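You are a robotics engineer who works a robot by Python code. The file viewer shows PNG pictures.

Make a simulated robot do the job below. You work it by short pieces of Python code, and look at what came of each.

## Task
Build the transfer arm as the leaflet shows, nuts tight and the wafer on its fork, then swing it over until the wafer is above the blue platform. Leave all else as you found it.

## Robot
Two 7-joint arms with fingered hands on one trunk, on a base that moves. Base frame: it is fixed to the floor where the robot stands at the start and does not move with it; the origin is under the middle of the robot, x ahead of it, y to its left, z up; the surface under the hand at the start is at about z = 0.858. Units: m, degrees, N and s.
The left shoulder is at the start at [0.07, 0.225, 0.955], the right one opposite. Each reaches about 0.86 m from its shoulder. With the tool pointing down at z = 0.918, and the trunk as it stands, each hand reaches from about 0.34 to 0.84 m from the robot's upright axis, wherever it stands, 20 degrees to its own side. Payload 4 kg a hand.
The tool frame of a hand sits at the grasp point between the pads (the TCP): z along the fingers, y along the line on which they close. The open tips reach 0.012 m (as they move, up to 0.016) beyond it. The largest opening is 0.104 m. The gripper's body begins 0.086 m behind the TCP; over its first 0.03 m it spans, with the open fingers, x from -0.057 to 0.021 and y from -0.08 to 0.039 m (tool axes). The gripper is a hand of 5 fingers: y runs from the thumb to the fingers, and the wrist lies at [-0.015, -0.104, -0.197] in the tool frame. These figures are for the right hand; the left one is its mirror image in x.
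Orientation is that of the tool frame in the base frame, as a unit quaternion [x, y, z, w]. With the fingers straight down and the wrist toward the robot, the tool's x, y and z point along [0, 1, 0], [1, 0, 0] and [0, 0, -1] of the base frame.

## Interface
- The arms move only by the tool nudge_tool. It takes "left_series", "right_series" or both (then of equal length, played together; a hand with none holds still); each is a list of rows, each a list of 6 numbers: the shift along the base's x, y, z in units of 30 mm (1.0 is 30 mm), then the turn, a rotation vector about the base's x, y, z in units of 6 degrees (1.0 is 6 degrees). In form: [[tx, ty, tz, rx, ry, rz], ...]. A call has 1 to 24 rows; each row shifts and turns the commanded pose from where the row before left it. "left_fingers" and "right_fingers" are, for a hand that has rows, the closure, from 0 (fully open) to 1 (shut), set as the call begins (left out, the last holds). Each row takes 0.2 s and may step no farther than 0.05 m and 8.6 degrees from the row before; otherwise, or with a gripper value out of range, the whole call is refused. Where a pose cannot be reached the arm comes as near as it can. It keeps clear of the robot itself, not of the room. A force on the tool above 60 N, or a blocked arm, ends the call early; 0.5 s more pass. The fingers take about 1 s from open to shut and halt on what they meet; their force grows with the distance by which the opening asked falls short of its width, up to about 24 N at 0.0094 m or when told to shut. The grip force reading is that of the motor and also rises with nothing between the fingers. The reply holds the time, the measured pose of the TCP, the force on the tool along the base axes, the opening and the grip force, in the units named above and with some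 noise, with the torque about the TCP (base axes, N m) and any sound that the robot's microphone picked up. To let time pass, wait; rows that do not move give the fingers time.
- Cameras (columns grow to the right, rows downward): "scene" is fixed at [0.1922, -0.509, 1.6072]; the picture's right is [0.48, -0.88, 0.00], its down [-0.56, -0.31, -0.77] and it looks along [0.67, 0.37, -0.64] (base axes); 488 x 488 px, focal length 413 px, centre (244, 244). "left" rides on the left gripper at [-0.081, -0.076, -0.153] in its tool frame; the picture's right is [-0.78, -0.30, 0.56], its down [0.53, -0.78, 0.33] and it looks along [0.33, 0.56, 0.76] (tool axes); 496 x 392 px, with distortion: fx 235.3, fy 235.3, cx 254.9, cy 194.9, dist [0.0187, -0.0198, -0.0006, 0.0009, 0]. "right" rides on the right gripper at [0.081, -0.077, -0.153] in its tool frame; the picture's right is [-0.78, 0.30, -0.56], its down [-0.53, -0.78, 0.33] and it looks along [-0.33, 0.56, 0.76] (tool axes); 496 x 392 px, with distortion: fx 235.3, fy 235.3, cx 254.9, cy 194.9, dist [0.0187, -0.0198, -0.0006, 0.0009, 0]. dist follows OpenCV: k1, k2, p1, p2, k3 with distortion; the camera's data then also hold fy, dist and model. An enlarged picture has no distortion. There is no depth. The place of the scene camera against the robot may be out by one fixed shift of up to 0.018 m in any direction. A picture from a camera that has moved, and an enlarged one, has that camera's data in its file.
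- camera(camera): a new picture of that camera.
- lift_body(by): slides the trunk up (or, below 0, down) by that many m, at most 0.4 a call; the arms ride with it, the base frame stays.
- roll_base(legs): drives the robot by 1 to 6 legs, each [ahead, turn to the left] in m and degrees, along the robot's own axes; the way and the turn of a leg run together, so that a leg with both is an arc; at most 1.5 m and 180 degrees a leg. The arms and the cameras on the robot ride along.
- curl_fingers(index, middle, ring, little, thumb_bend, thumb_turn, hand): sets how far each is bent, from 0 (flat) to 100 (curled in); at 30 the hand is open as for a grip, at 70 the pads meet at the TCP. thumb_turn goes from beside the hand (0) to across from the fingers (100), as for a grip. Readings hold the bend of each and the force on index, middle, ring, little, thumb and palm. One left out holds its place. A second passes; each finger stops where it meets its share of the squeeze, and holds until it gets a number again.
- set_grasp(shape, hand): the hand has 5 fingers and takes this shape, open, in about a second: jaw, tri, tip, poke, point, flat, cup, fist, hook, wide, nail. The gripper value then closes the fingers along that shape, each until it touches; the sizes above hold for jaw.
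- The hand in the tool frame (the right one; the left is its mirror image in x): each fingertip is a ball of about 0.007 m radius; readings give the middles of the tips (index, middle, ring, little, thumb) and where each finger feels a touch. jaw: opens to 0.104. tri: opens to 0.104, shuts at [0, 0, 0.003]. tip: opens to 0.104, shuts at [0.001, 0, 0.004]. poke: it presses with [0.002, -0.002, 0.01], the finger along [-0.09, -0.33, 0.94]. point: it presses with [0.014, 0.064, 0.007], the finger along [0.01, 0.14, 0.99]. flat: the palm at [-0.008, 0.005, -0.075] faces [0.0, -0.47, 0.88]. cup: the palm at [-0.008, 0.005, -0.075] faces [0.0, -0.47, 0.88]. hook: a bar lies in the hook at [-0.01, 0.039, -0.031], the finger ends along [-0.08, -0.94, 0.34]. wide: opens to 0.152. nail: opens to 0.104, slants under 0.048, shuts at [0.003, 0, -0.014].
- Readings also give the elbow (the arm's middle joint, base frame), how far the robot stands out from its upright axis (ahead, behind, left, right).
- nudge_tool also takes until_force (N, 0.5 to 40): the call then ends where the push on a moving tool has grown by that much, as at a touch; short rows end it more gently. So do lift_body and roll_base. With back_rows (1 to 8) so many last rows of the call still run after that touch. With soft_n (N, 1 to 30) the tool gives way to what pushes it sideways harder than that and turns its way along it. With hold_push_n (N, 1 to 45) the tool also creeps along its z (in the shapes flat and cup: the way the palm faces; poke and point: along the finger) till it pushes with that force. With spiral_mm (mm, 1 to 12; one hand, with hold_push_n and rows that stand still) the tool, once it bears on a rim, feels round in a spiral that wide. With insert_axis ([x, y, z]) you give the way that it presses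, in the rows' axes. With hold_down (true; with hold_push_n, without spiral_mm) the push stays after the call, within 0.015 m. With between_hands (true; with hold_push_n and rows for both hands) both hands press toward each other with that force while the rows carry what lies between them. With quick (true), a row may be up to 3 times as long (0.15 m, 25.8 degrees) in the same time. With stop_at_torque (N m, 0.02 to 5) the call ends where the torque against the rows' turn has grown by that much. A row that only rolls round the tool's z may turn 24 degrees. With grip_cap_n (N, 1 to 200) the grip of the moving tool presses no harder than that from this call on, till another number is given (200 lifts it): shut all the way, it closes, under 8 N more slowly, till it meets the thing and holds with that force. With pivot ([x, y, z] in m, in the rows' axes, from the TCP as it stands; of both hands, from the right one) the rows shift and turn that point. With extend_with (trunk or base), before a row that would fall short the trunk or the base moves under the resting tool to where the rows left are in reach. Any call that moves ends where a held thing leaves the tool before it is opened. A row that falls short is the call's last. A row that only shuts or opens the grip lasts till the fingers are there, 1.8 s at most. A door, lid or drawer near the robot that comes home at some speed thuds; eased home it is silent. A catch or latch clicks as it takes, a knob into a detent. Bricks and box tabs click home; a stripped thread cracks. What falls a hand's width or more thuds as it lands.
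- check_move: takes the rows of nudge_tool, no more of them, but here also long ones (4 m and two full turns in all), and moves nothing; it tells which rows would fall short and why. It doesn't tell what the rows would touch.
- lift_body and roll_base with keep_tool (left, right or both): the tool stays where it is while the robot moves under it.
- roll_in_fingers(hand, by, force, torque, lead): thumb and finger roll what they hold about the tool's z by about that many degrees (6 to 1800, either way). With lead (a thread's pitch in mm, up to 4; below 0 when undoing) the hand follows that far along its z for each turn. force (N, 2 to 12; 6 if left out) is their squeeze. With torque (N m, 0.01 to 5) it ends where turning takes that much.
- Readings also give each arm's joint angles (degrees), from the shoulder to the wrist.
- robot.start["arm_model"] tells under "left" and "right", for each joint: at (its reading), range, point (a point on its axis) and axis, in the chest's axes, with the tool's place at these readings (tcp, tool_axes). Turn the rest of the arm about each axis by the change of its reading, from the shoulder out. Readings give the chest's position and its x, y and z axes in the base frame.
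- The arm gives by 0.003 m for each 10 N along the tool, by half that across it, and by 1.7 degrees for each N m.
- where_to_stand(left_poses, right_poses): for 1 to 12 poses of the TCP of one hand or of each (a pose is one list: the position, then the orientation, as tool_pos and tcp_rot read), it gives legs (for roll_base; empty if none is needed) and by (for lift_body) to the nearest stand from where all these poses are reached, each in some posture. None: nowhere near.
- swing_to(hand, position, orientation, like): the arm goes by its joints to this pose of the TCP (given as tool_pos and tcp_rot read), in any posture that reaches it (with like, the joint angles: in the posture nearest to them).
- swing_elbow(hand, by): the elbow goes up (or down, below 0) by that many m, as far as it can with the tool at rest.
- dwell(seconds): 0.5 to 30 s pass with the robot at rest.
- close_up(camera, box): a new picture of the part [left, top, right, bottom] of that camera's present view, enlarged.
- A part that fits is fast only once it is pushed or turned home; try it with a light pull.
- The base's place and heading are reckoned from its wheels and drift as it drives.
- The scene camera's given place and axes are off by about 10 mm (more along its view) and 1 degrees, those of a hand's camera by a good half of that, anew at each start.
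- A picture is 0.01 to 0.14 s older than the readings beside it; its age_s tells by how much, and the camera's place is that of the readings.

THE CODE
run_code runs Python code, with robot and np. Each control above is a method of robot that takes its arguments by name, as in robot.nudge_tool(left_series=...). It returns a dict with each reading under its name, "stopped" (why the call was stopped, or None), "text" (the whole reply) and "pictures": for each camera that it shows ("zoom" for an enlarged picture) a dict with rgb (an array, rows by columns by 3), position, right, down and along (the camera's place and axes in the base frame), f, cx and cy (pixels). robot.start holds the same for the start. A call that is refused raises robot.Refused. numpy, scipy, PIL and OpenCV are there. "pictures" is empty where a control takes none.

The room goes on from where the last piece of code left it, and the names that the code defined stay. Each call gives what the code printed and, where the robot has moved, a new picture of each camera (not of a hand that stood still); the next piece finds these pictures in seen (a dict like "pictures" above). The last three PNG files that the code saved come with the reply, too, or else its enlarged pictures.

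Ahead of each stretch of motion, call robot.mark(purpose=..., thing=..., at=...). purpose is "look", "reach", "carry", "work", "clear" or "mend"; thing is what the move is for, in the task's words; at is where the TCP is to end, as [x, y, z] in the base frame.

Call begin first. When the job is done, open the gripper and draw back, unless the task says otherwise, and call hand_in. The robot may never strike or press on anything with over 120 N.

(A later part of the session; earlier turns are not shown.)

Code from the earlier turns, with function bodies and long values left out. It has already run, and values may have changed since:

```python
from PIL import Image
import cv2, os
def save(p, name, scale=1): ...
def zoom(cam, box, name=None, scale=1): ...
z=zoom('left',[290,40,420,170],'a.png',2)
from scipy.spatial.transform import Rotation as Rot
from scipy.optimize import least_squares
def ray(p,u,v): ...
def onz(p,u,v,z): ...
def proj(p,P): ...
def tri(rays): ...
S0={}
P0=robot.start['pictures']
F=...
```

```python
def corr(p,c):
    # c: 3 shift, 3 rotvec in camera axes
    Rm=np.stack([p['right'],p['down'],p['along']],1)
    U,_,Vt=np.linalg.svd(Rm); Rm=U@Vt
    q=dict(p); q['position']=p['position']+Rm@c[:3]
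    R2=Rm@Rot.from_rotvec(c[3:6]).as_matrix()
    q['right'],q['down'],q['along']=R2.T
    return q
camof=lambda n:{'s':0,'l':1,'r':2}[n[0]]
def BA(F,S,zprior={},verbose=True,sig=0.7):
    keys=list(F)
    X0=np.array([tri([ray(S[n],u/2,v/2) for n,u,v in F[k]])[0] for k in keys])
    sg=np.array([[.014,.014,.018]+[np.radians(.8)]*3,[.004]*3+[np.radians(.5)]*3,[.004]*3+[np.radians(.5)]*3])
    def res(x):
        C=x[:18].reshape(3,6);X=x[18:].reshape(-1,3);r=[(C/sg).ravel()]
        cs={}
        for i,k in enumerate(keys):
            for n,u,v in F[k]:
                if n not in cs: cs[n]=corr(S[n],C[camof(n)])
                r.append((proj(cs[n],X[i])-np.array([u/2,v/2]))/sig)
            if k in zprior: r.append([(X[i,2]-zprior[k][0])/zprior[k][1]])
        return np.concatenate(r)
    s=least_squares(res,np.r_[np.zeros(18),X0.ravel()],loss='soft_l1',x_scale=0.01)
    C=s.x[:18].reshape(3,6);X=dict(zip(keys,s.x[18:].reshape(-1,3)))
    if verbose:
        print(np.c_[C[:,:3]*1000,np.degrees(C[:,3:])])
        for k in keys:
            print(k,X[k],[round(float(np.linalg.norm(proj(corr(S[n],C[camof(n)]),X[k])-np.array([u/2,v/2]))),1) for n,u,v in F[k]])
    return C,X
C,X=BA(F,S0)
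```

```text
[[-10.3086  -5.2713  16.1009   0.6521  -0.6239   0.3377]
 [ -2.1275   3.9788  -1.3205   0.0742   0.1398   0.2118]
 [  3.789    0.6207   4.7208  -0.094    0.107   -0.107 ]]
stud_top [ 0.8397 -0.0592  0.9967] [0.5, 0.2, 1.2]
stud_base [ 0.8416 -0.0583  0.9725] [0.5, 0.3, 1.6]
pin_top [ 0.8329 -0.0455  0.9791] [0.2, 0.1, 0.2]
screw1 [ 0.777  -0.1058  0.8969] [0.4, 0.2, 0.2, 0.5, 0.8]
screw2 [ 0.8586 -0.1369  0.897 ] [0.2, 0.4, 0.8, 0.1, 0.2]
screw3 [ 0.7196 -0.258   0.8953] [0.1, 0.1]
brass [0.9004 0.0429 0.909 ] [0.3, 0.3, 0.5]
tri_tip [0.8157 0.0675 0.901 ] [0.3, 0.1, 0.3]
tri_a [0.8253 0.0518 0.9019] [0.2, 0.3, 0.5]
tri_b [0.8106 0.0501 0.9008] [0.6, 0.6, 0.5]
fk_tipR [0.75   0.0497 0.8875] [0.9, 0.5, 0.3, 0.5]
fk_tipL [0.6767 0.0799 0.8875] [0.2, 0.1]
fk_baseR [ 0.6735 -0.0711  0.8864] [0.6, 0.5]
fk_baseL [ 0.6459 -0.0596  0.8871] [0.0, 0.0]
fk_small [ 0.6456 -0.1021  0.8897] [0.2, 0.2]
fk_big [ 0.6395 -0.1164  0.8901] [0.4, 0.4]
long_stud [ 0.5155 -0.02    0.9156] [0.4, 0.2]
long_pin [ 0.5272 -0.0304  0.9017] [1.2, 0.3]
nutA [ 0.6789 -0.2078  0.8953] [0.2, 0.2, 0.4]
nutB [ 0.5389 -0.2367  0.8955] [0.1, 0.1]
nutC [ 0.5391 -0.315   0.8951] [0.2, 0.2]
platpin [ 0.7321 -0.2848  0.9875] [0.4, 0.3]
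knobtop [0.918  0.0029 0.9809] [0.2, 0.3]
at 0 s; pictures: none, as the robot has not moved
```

```python
def ortho(p,z,xr,yr,res=0.001,grid=0.05):
    xs=np.arange(xr[1],xr[0],-res); ys=np.arange(yr[1],yr[0],-res)
    Xg,Yg=np.meshgrid(xs,ys,indexing='ij')
    P=np.stack([Xg,Yg,np.full_like(Xg,z)],-1)
    uv=proj(p,P.reshape(-1,3)).reshape(len(xs),len(ys),2).astype(np.float32)-0.5
    q=(P-p['position'])
    bad=(q@p['along'])<0.55*np.linalg.norm(q,axis=-1)
    uv[bad]=-10
    im=cv2.remap(p['rgb'],uv[...,0],uv[...,1],cv2.INTER_CUBIC)
    im=np.ascontiguousarray(im)
    if grid:
        ov=im.copy()
        for x in np.arange(np.ceil(xr[0]/grid)*grid,xr[1],grid):
            i=int(round((xr[1]-x)/res)); cv2.line(ov,(0,i),(im.shape[1],i),(255,255,0),1); cv2.putText(im,'%.3f'%x,(2,i-2),0,0.4,(255,255,0),1);cv2.putText(ov,'%.3f'%x,(2,i-2),0,0.4,(255,255,0),1)
        for y in np.arange(np.ceil(yr[0]/grid)*grid,yr[1],grid):
            j=int(round((yr[1]-y)/res)); cv2.line(ov,(j,0),(j,im.shape[0]),(255,255,0),1); cv2.putText(im,'%.3f'%y,(j+2,12),0,0.35,(255,255,0),1);cv2.putText(ov,'%.3f'%y,(j+2,12),0,0.35,(255,255,0),1)
        im=cv2.addWeighted(im,0.75,ov,0.25,0)
    return im
for i,(n,f) in enumerate([('scene','a.png'),('left','b.png'),('right','c.png')]):
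    save(ortho(corr(P0[n],C[i]),0.878,[0.3,1.15],[-0.8,0.3]),f)
```

```text
at 0 s; pictures: a.png, b.png, c.png
```

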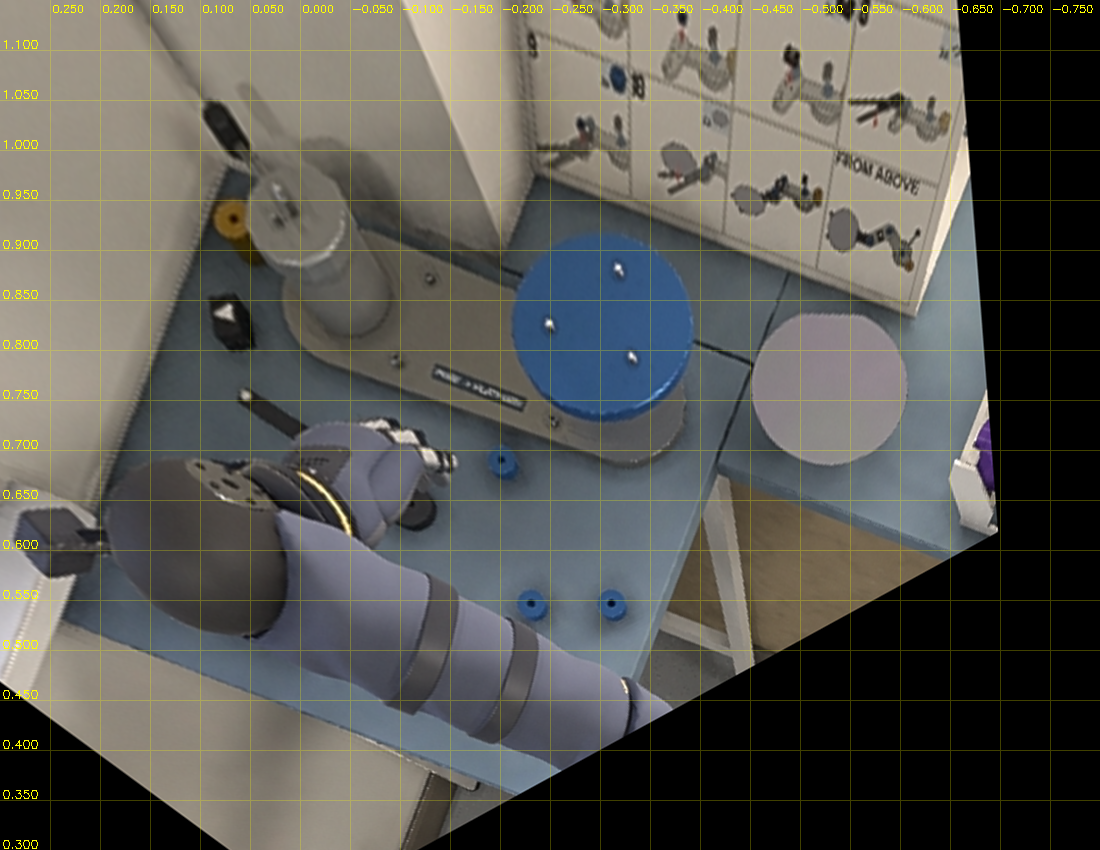

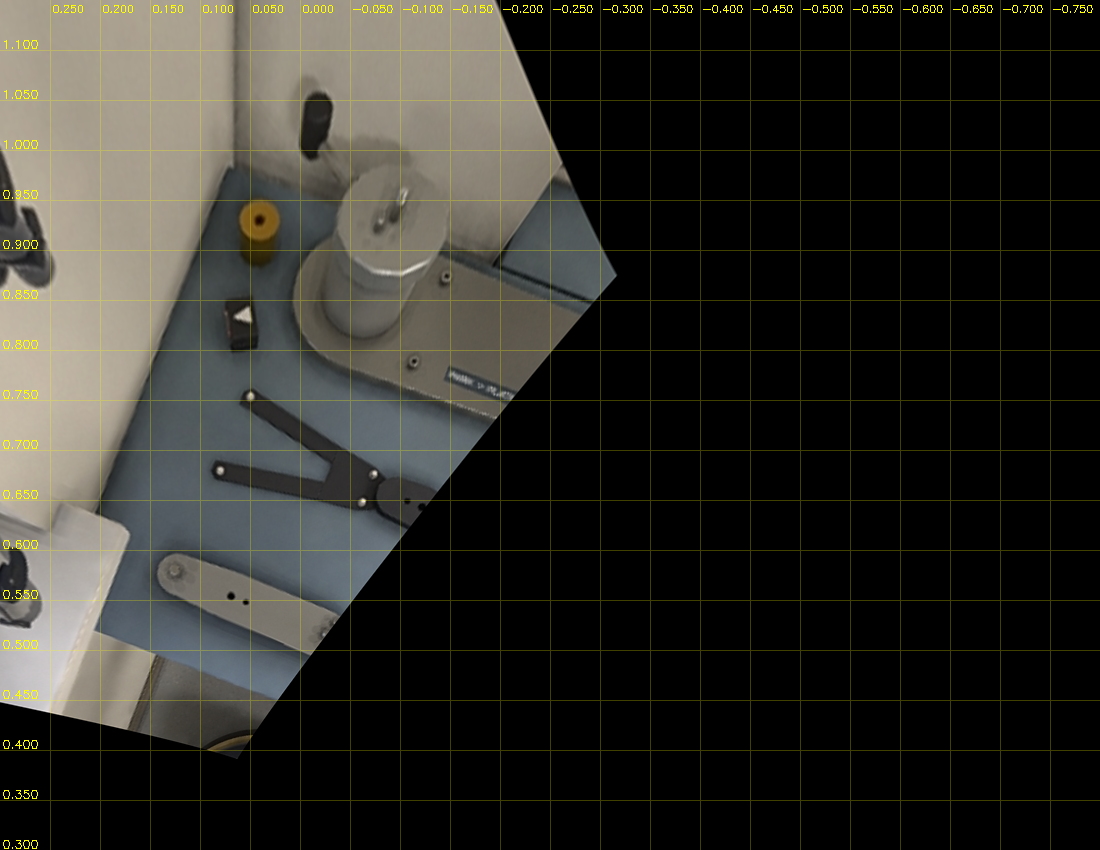

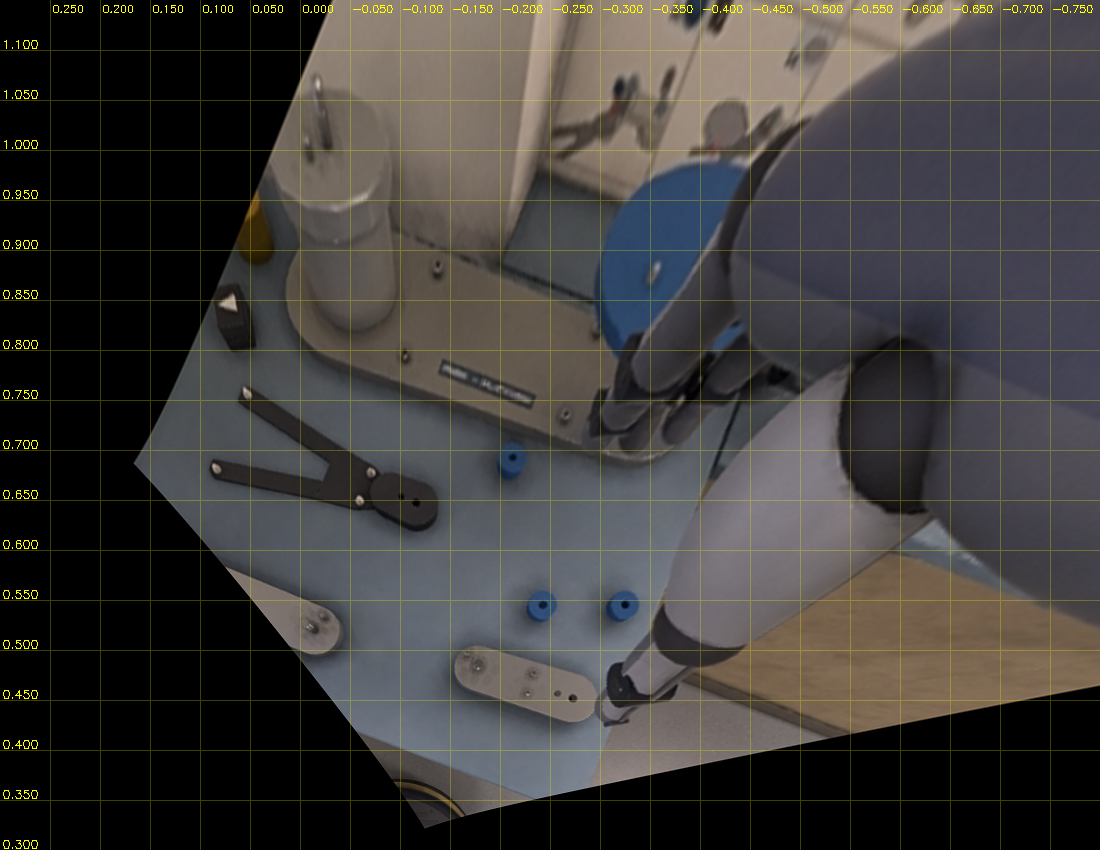

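```python
import time
S0['s_left']=zoom('scene',[0,110,240,350],'a.png',2)
S0['s_low']=zoom('scene',[0,290,200,488],'b.png',2)
S0['l_sill']=zoom('left',[150,190,410,392],'c.png',2)
```

```text
at 0 s; pictures: a.png, b.png, c.png
```

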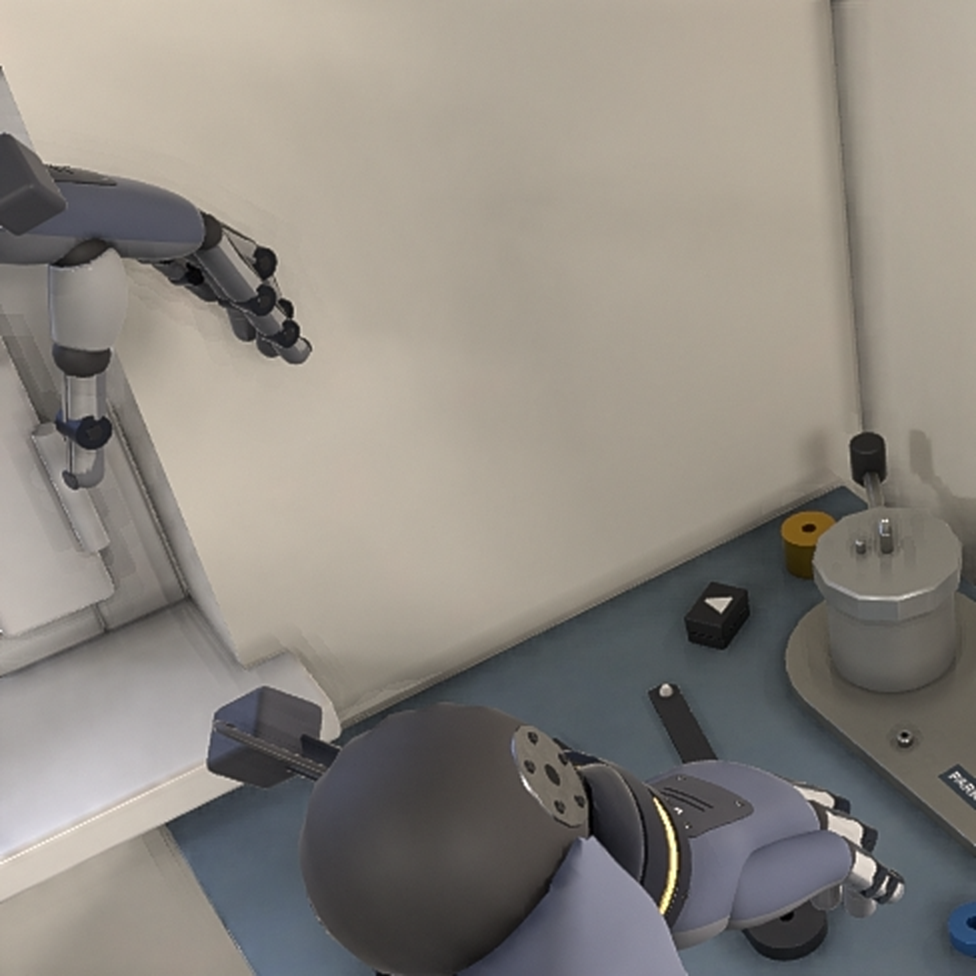

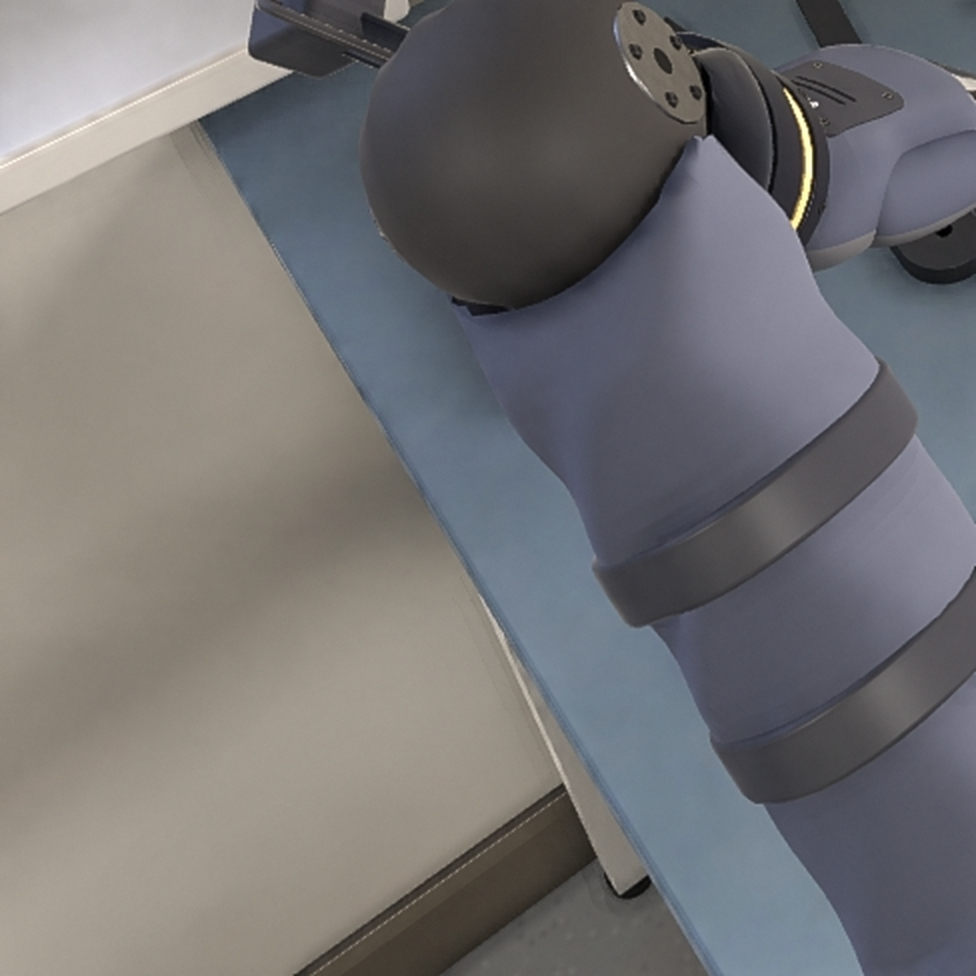

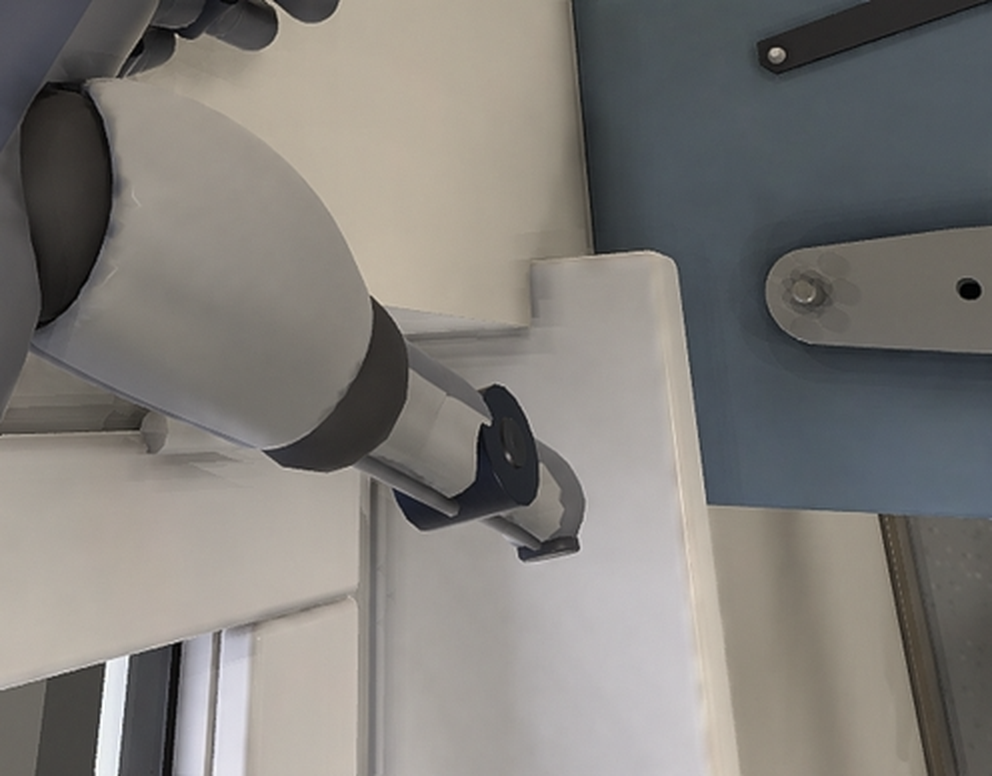

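```python
st=robot.start
def toolT(r,h):
    return np.array(r[h+'_tool_pos'],float), Rot.from_quat(r[h+'_tcp_rot']).as_matrix()
def tipsW(r,h):
    p,R=toolT(r,h); return p+np.array(r[h+'_fingertips'])@R.T
def overlay(p,pts,name,scale=2,rad=None,col=(255,0,0)):
    im=np.ascontiguousarray(np.array(Image.fromarray(p['rgb']).resize((p['rgb'].shape[1]*scale,p['rgb'].shape[0]*scale),Image.LANCZOS)))
    for P in pts:
        u,v=proj(p,P)*scale-0.5
        if not np.isfinite(u) or abs(u)>1e4 or abs(v)>1e4: continue
        rr=2 if rad is None else rad*p['f']*scale/((P-p['position'])@p['along'])
        cv2.circle(im,(int(round(u*16)),int(round(v*16))),int(rr*16),col,1,cv2.LINE_AA,4)
    Image.fromarray(im).save(name)
overlay(corr(S0['s_left'],C[0]),np.r_[tipsW(st,'left'),tipsW(st,'right')],'a.png',rad=0.007)
S0['l_hand']=zoom('left',[160,140,340,350]); overlay(corr(S0['l_hand'],C[1]),tipsW(st,'left'),'b.png',rad=0.007)
S0['r_hand']=zoom('right',[180,150,360,350]); overlay(corr(S0['r_hand'],C[2]),tipsW(st,'right'),'c.png',rad=0.007)
```

```text
at 0 s; pictures: a.png, b.png, c.png
```

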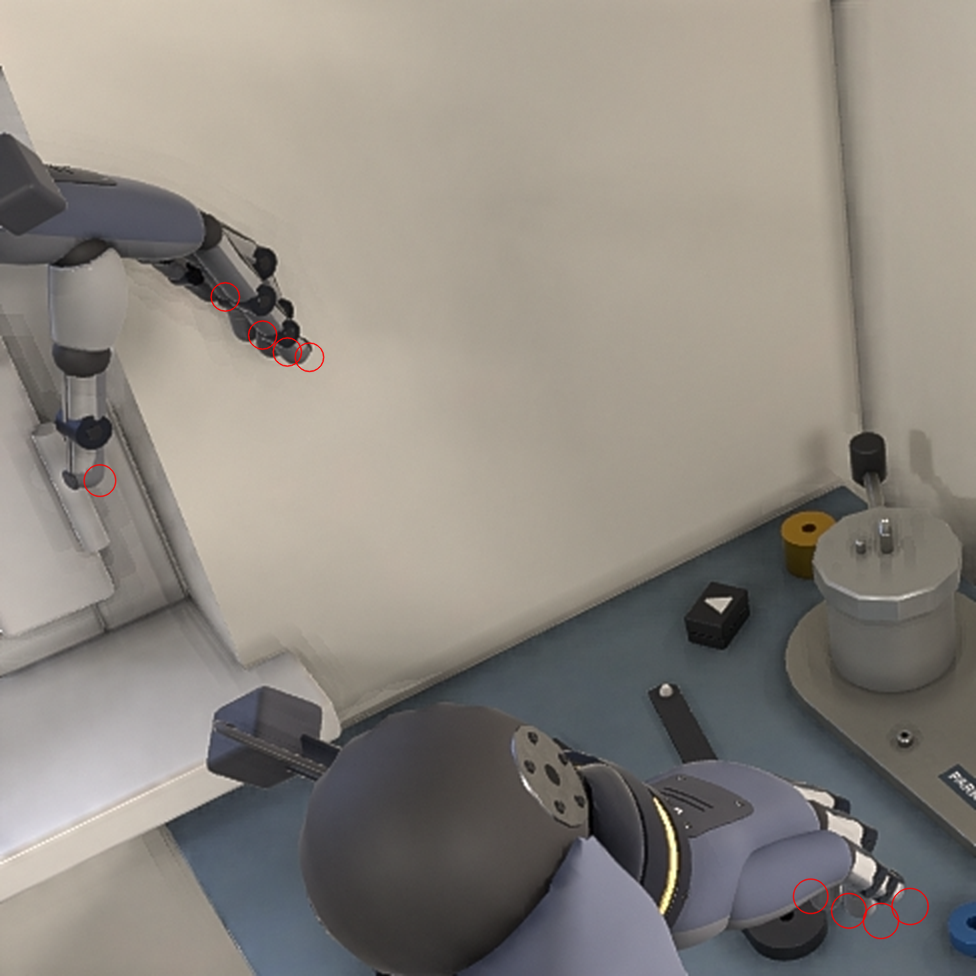

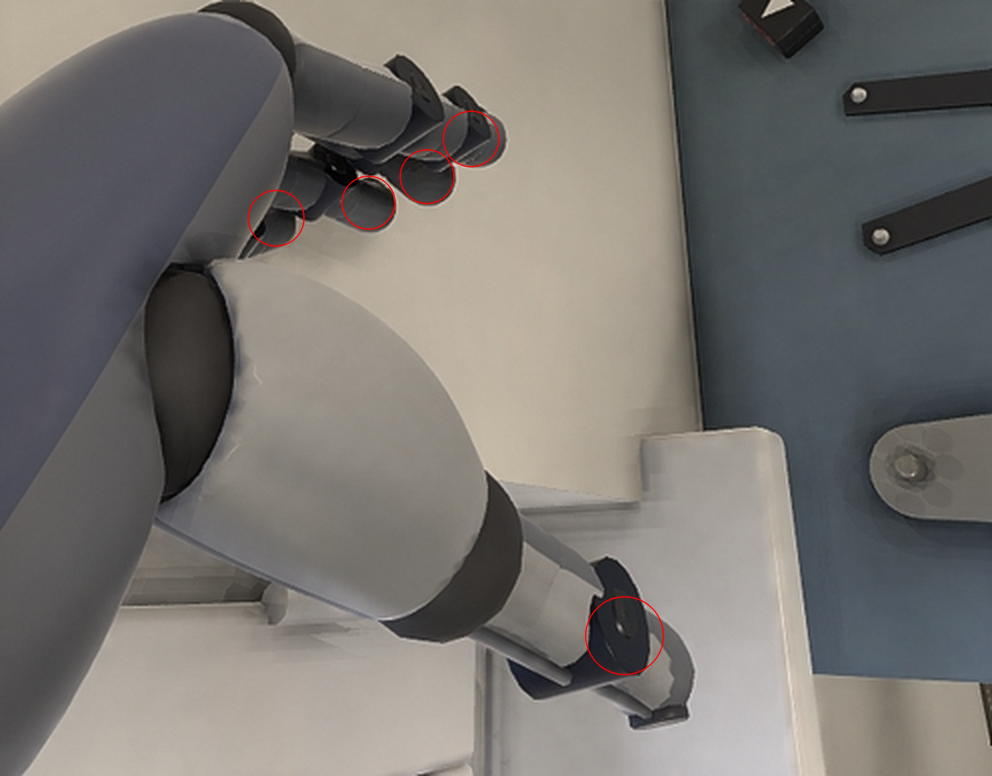

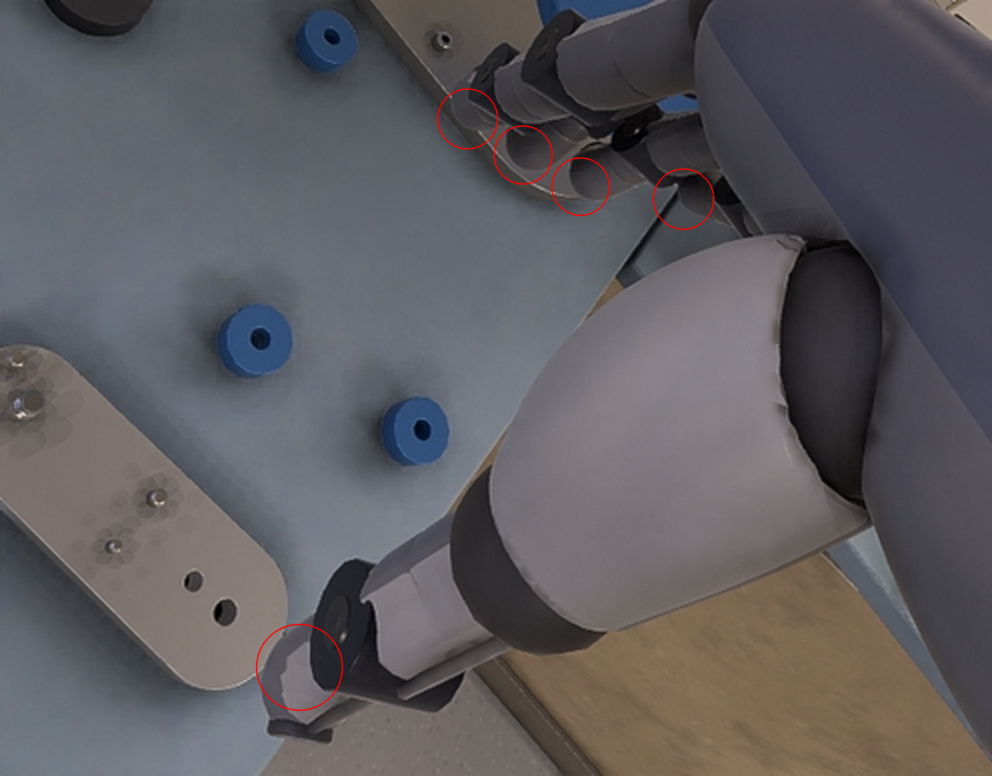

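```python
TL=tipsW(st,'left');TR=tipsW(st,'right')
K0=[('l_hand',481,140,TL[0]),('l_hand',425,180,TL[1]),('l_hand',368,205,TL[2]),('l_hand',653,668,TL[4]),
    ('r_hand',478,105,TR[0]),('r_hand',533,147,TR[1]),('r_hand',596,178,TR[2]),('r_hand',303,682,TR[4]),
    ('s_left',298,349,TL[0]),('s_left',88,474,TL[4]),('s_left',826,896,TR[1]),('s_left',862,902,TR[2])]
F['tcorner']=[('s_col',462,288),('l_col',130,396)]
F['sill_wall']=[('s_left',290,651),('l_sill',531,261)]
F['sill_rev']=[('s_left',247,667),('l_sill',529,328)]
def BA(F,S,K=[],zprior={},verbose=True,sig=0.5):
    keys=list(F)
    X0=np.array([tri([ray(S[n],u/2,v/2) for n,u,v in F[k]])[0] for k in keys])
    sg=np.array([[.014,.014,.018]+[np.radians(.8)]*3,[.004]*3+[np.radians(.5)]*3,[.004]*3+[np.radians(.5)]*3])
    def res(x):
        C=x[:18].reshape(3,6);X=x[18:].reshape(-1,3);r=[(C/sg).ravel()]
        cs={n:corr(S[n],C[camof(n)]) for n in S}
        for i,k in enumerate(keys):
            for n,u,v in F[k]:
                r.append((proj(cs[n],X[i])-np.array([u/2,v/2]))/sig)
            if k in zprior: r.append([(X[i,2]-zprior[k][0])/zprior[k][1]])
        for n,u,v,P in K:
            o,d=ray(cs[n],u/2,v/2); r.append(np.cross(d,P-o)/0.0015)
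        return np.concatenate(r)
    s=least_squares(res,np.r_[np.zeros(18),X0.ravel()],loss='soft_l1',x_scale=0.01)
    C=s.x[:18].reshape(3,6);X=dict(zip(keys,s.x[18:].reshape(-1,3)))
    if verbose:
        print(np.c_[C[:,:3]*1000,np.degrees(C[:,3:])])
        for k in keys:
            print(k,X[k],[round(float(np.linalg.norm(proj(corr(S[n],C[camof(n)]),X[k])-np.array([u/2,v/2]))),1) for n,u,v in F[k]])
        print(np.round(np.linalg.norm(s.fun[-3*len(K):].reshape(-1,3),axis=1)*1.5,1))
    return C,X
C,X=BA(F,S0,K0)
```

```text
[[-1.4606 -1.739   6.5529  0.5827 -0.5473  0.4464]
 [-4.1855  3.3855  7.6781  0.0844  0.2534  0.3411]
 [ 1.9535  2.1546 12.8773 -0.3016  0.0722 -0.0713]]
stud_top [ 0.8552 -0.0599  0.9807] [0.4, 0.1, 1.4]
stud_base [ 0.8571 -0.059   0.9558] [0.5, 0.3, 1.7]
pin_top [ 0.8482 -0.0457  0.9626] [0.1, 0.0, 0.2]
screw1 [ 0.7902 -0.1078  0.8781] [0.3, 0.2, 0.2, 0.6, 0.8]
screw2 [ 0.8742 -0.14    0.878 ] [0.2, 0.4, 0.7, 0.0, 0.1]
screw3 [ 0.7305 -0.2646  0.8768] [0.1, 0.1]
brass [0.9178 0.0452 0.8902] [0.3, 0.3, 0.5]
tri_tip [0.8306 0.0709 0.8821] [0.3, 0.1, 0.3]
tri_a [0.8405 0.0546 0.883 ] [0.2, 0.3, 0.5]
tri_b [0.8254 0.0529 0.8819] [0.6, 0.5, 0.4]
fk_tipR [0.7627 0.0526 0.8684] [1.1, 0.5, 0.3, 0.5]
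fk_tipL [0.6872 0.0839 0.8686] [0.2, 0.1]
fk_baseR [ 0.6836 -0.0718  0.8675] [0.6, 0.5]
fk_baseL [ 0.6552 -0.0598  0.8682] [0.0, 0.0]
fk_small [ 0.6548 -0.1037  0.8709] [0.1, 0.1]
fk_big [ 0.6485 -0.1183  0.8712] [0.3, 0.3]
long_stud [ 0.5209 -0.0186  0.8979] [0.4, 0.2]
long_pin [ 0.5328 -0.0294  0.8835] [1.3, 0.3]
nutA [ 0.6888 -0.2128  0.8769] [0.1, 0.2, 0.5]
nutB [ 0.5444 -0.2423  0.8774] [0.1, 0.1]
nutC [ 0.5444 -0.323   0.8771] [0.2, 0.2]
platpin [ 0.7435 -0.2922  0.9718] [0.3, 0.2]
knobtop [0.936  0.0039 0.9643] [0.2, 0.2]
tcorner [1.002  0.074  0.8597] [0.1, 0.2]
sill_wall [0.635  0.2198 0.9315] [1.6, 0.9]
sill_rev [0.6101 0.2317 0.9331] [0.8, 0.5]
[1.2 1.3 0.3 1.7 0.4 0.8 0.4 0.3 1.5 0.4 0.8 1.7]
at 0 s; pictures: none, as the robot has not moved
```

```python
def cc(n,S=S0): return corr(S[n],C[camof(n)])
save(ortho(cc('l_parts'),0.871,[0.48,0.80],[-0.16,0.18],res=0.00035,grid=0.02),'a.png')
save(ortho(cc('r_short'),0.871,[0.41,0.58],[-0.35,-0.13],res=0.00022,grid=0.02),'b.png')
save(ortho(cc('s_col'),0.956,[0.76,0.98],[-0.14,0.06],res=0.00025,grid=0.02),'c.png')
# wall line
for n,u,v in [('s_left',340,727),('s_left',600,600),('s_left',838,487),('l_sill',572,0),('l_sill',594,250),('l_col',130,396),('l_col',160,770)]:
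    print('table left edge',onz(cc(n),u/2,v/2,0.858))
for n,u,v in [('l_col',135,392),('l_col',400,272),('l_col',740,122),('s_col',465,288),('s_col',975,680)]:
    print('table back edge',onz(cc(n),u/2,v/2,0.858))
for n,u,v in [('l_sill',668,255),('l_sill',735,770),('l_sill',531,261),('l_sill',529,328)]:
    print('sill',onz(cc(n),u/2,v/2,0.932))
for n,u,v in [('l_sill',708,505),('l_sill',990,517),('s_low',200,120),('s_low',700,975)]:
    print('front edge',onz(cc(n),u/2,v/2,0.858))
print('leg',onz(cc('s_low'),627/2,888/2,0.0),'skirting',onz(cc('s_low'),595/2,860/2,0.0),onz(cc('s_low'),430/2,970/2,0.0))
# vertical wall corner
def vline(obs):
    A=[];b=[]
    for n,u,v in obs:
        o,d=ray(cc(n) if n in S0 else None,u/2,v/2); nn=np.array([-d[1],d[0]]);nn/=np.linalg.norm(nn);A.append(nn);b.append(nn@o[:2])
    return np.linalg.lstsq(np.array(A),np.array(b),rcond=None)[0]
print('corner',vline([('s_col',500,20),('s_col',505,140),('l_col',5,192),('l_col',100,330)]))
```

```text
table left edge [0.6458 0.2186 0.858 ]
table left edge [0.8182 0.1521 0.858 ]
table left edge [1.0012 0.0781 0.858 ]
table left edge [0.7819 0.1615 0.858 ]
table left edge [0.6486 0.2132 0.858 ]
table left edge [1.0035 0.074  0.858 ]
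table left edge [0.8298 0.1428 0.858 ]
table back edge [1.0035 0.0714 0.858 ]
table back edge [ 0.9622 -0.0353  0.858 ]
table back edge [ 0.9178 -0.1449  0.858 ]
table back edge [1.0044 0.0746 0.858 ]
table back edge [ 0.9204 -0.1444  0.858 ]
sill [0.6103 0.1621 0.932 ]
sill [0.4509 0.222  0.932 ]
sill [0.6355 0.2193 0.932 ]
sill [0.61   0.2323 0.932 ]
front edge [0.5258 0.2149 0.858 ]
front edge [0.4878 0.1142 0.858 ]
front edge [0.5386 0.2495 0.858 ]
front edge [ 0.3537 -0.217   0.858 ]
leg [0.5549 0.2017 0.    ] skirting [0.5588 0.237  0.    ] [0.4413 0.291  0.    ]
corner [1.0243 0.0687]
at 0 s; pictures: a.png, b.png, c.png
```

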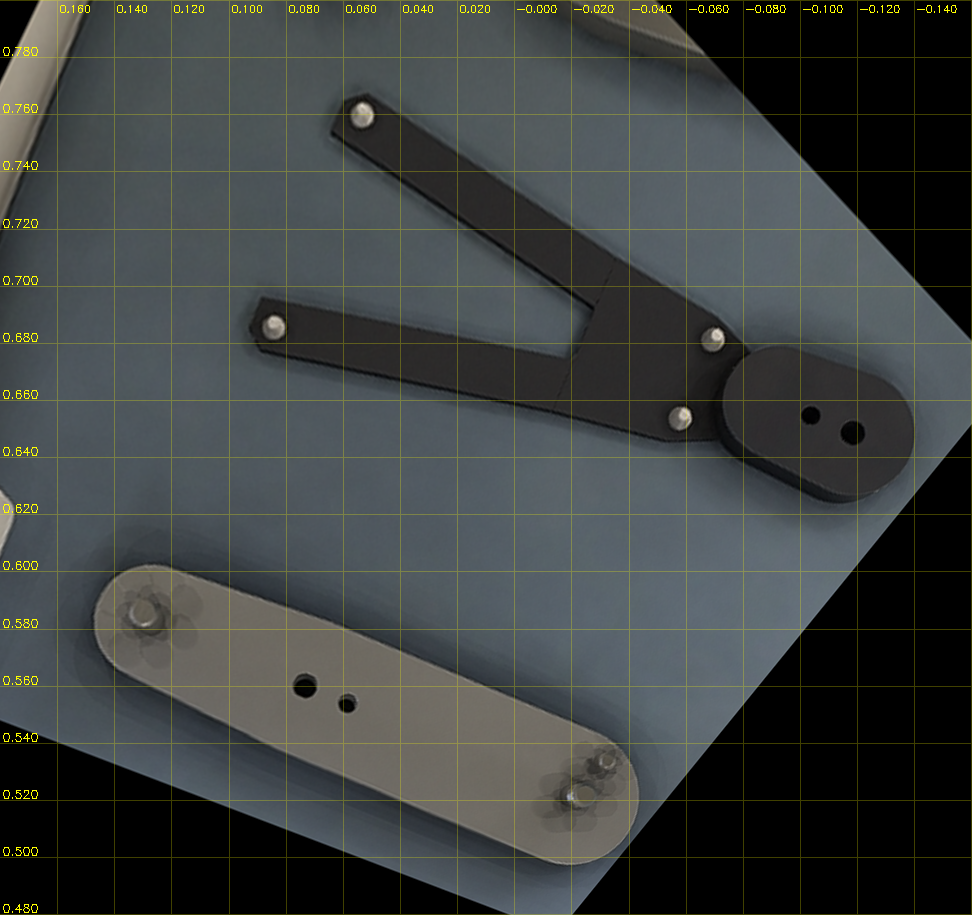

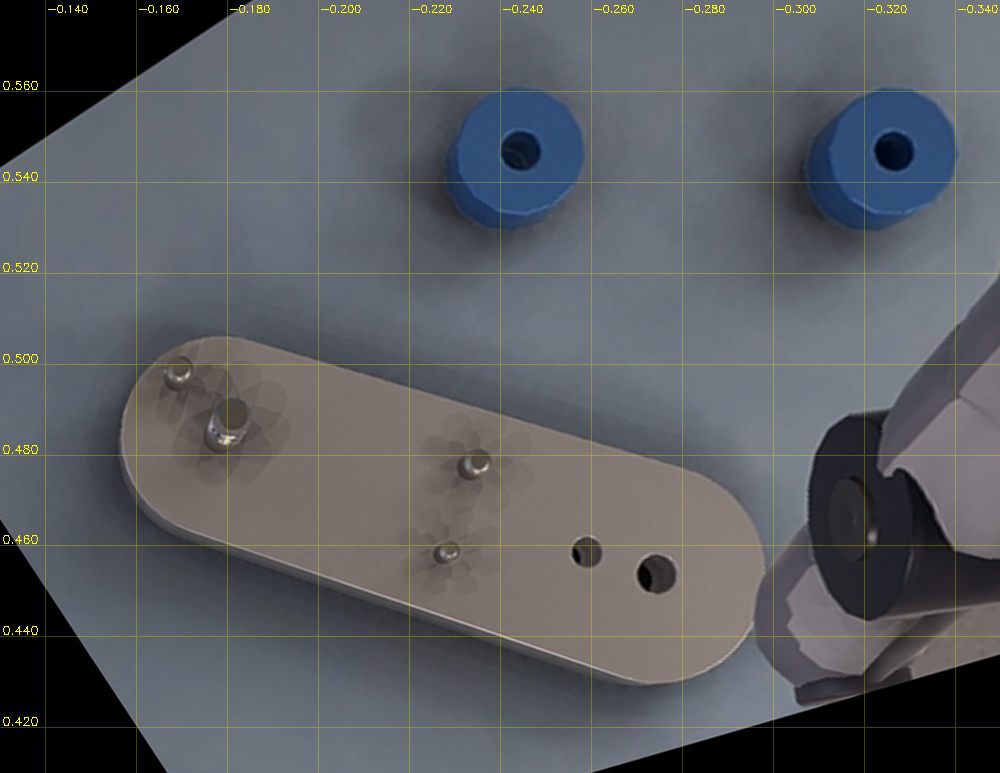

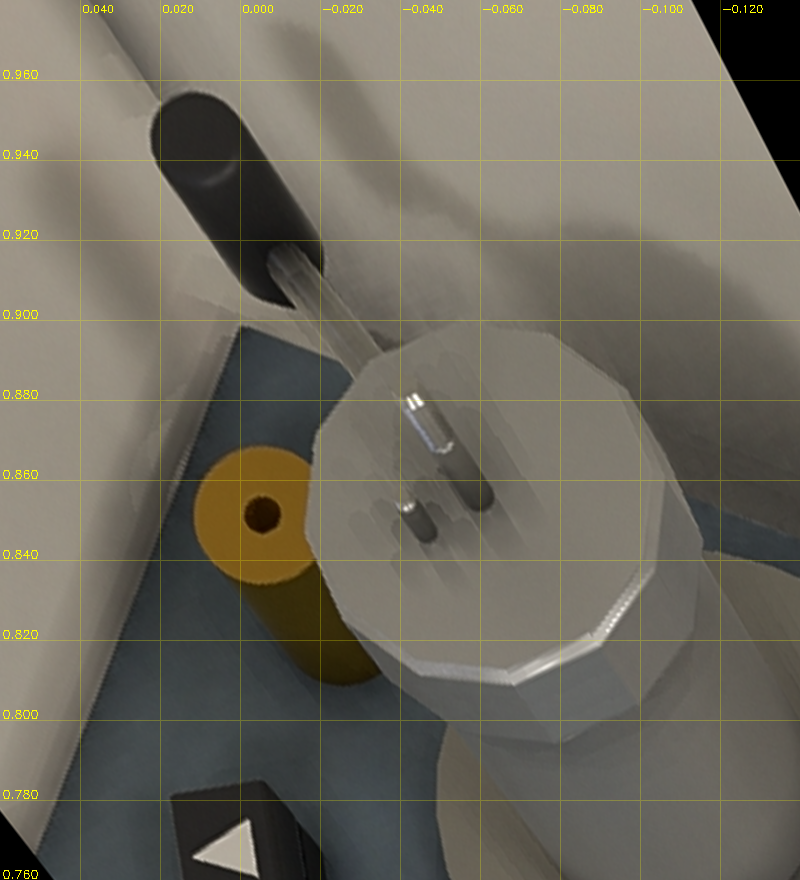

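```python
pL,RL=toolT(st,'left')
def onplane_tool(pic,u,v,p,R,x):
    o,d=ray(pic,u,v); o=R.T@(o-p); d=R.T@d; return o+d*(x-o[0])/d[0]
for nm,u,v,x in [('iMCP',208,232,-0.008),('iPIP',263,299,-0.007),('iDIP',288,332,-0.006),('itip',298,349,-0.006),('t0',95,250,0),('t1',82,360,0),('t2',90,432,0),('ttip',88,474,0),('back1',60,168,0.02),('back2',130,182,0.02),('back3',195,205,0.02),('cam',20,185,-0.081)]:
    print(nm,onplane_tool(cc('s_left'),u/2,v/2,pL,RL,x))
pR,RR=toolT(st,'right')
# wrist ball and camera box of right hand
for nm,P in [('wrist',[-0.015,-0.104,-0.197]),('cam',[0.081,-0.077,-0.153])]:
    W=pR+RR@np.array(P); c=cc('s_left'); print(nm,proj(c,W)*2,'m/px',((W-c['position'])@c['along'])/c['f']/2)
AM=st['arm_model']
def FK(h,q,full=False):
    m=AM[h]; R=np.eye(3); t=np.zeros(3); pts=[];axs=[]
    for i in range(7):
        a=np.array(m['axis'][i]);a=a/np.linalg.norm(a);p=np.array(m['point'][i])
        pts.append(R@p+t);axs.append(R@a)
        Ri=Rot.from_rotvec(a*np.radians(q[i]-m['at'][i])).as_matrix()
        t=t+R@(p-Ri@p); R=R@Ri
    A=np.array(m['tool_axes']).T
    if full: return R@np.array(m['tcp'])+t, R@A, np.array(pts), np.array(axs)
    return R@np.array(m['tcp'])+t, R@A
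m=AM['right'];P=np.array(m['point'])
print('upper',np.linalg.norm(P[3]-P[1]),'fore',np.linalg.norm(P[5]-P[3]),'wrist in tool',np.array(m['tool_axes'])@(P[5]-np.array(m['tcp'])))
```

```text
iMCP [-0.008   0.0317 -0.0774]
iPIP [-0.007   0.0485 -0.0332]
iDIP [-0.006   0.0566 -0.01  ]
itip [-0.006   0.059   0.0012]
t0 [ 0.     -0.0174 -0.0904]
t1 [ 0.     -0.0416 -0.0482]
t2 [ 0.     -0.0511 -0.0156]
ttip [ 0.     -0.0595  0.0022]
back1 [ 0.02   -0.007  -0.1198]
back2 [ 0.02    0.0213 -0.1004]
back3 [ 0.02    0.0482 -0.0765]
cam [-0.081  -0.0811 -0.1692]
wrist [446.3883 841.4904] m/px 0.00026698188259476866
cam [308.8089 765.962 ] m/px 0.0003162653078671618
upper 0.33055088866920324 fore 0.3105647114531849 wrist in tool [-0.015  -0.1045 -0.1972]
at 0 s; pictures: none, as the robot has not moved
```

```python
def fitcircle(P):
    A=np.c_[2*P[:,0],2*P[:,1],np.ones(len(P))];s=np.linalg.lstsq(A,(P[:,:2]**2).sum(1),rcond=None)[0]
    r=np.sqrt(s[2]+s[0]**2+s[1]**2);return s[:2],r,np.abs(np.linalg.norm(P[:,:2]-s[:2],axis=1)-r).max()
wp=[(170,385),(200,268),(300,197),(400,180),(760,343),(820,450),(837,540),(800,650),(700,722),(590,741),(450,714),(320,641),(215,525)]
for z in [0.86,0.88,0.89,0.9,0.92]:
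    P=np.array([onz(cc('s_waf'),u/2,v/2,z) for u,v in wp]); print(z,fitcircle(P),onz(cc('s_waf'),455/2,183/2,z),onz(cc('s_waf'),683/2,274/2,z))
pp=[(475,230),(520,133),(600,88),(670,78),(780,103),(870,175),(901,258),(860,352),(730,399),(600,373),(505,305)]
P=np.array([onz(cc('s_plat'),u/2,v/2,0.964) for u,v in pp]); print(fitcircle(P))
for u,v in [(571,181),(768,153),(723,303)]: print(onz(cc('s_plat'),u/2,v/2,0.972))
zoom('scene',[400,330,488,488],'a.png',2)
zoom('right',[250,150,450,392],'b.png',2)
zoom('scene',[240,370,400,488],'c.png',2)
```

```text
0.86 (array([ 0.7749, -0.5436]), np.float64(0.08035623461141815), np.float64(0.0009610178709122952)) [ 0.8496 -0.5163  0.86  ] [ 0.8482 -0.5757  0.86  ]
0.88 (array([ 0.7594, -0.5426]), np.float64(0.07819712810878623), np.float64(0.0009351961043209261)) [ 0.832 -0.516  0.88 ] [ 0.8307 -0.5738  0.88  ]
0.89 (array([ 0.7516, -0.542 ]), np.float64(0.07711757485746924), np.float64(0.0009222852210243743)) [ 0.8233 -0.5158  0.89  ] [ 0.822  -0.5728  0.89  ]
0.9 (array([ 0.7438, -0.5415]), np.float64(0.0760380216061513), np.float64(0.00090937433773082)) [ 0.8145 -0.5157  0.9   ] [ 0.8132 -0.5719  0.9   ]
0.92 (array([ 0.7283, -0.5405]), np.float64(0.07387891510352095), np.float64(0.0008835525711365366)) [ 0.797  -0.5154  0.92  ] [ 0.7957 -0.57    0.92  ]
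(array([ 0.7495, -0.3377]), np.float64(0.07883745386299872), np.float64(0.0014485874170538093))
[ 0.7436 -0.2921  0.972 ]
[ 0.7925 -0.3528  0.972 ]
[ 0.7156 -0.3646  0.972 ]
at 0 s; pictures: a.png, b.png, c.png
```

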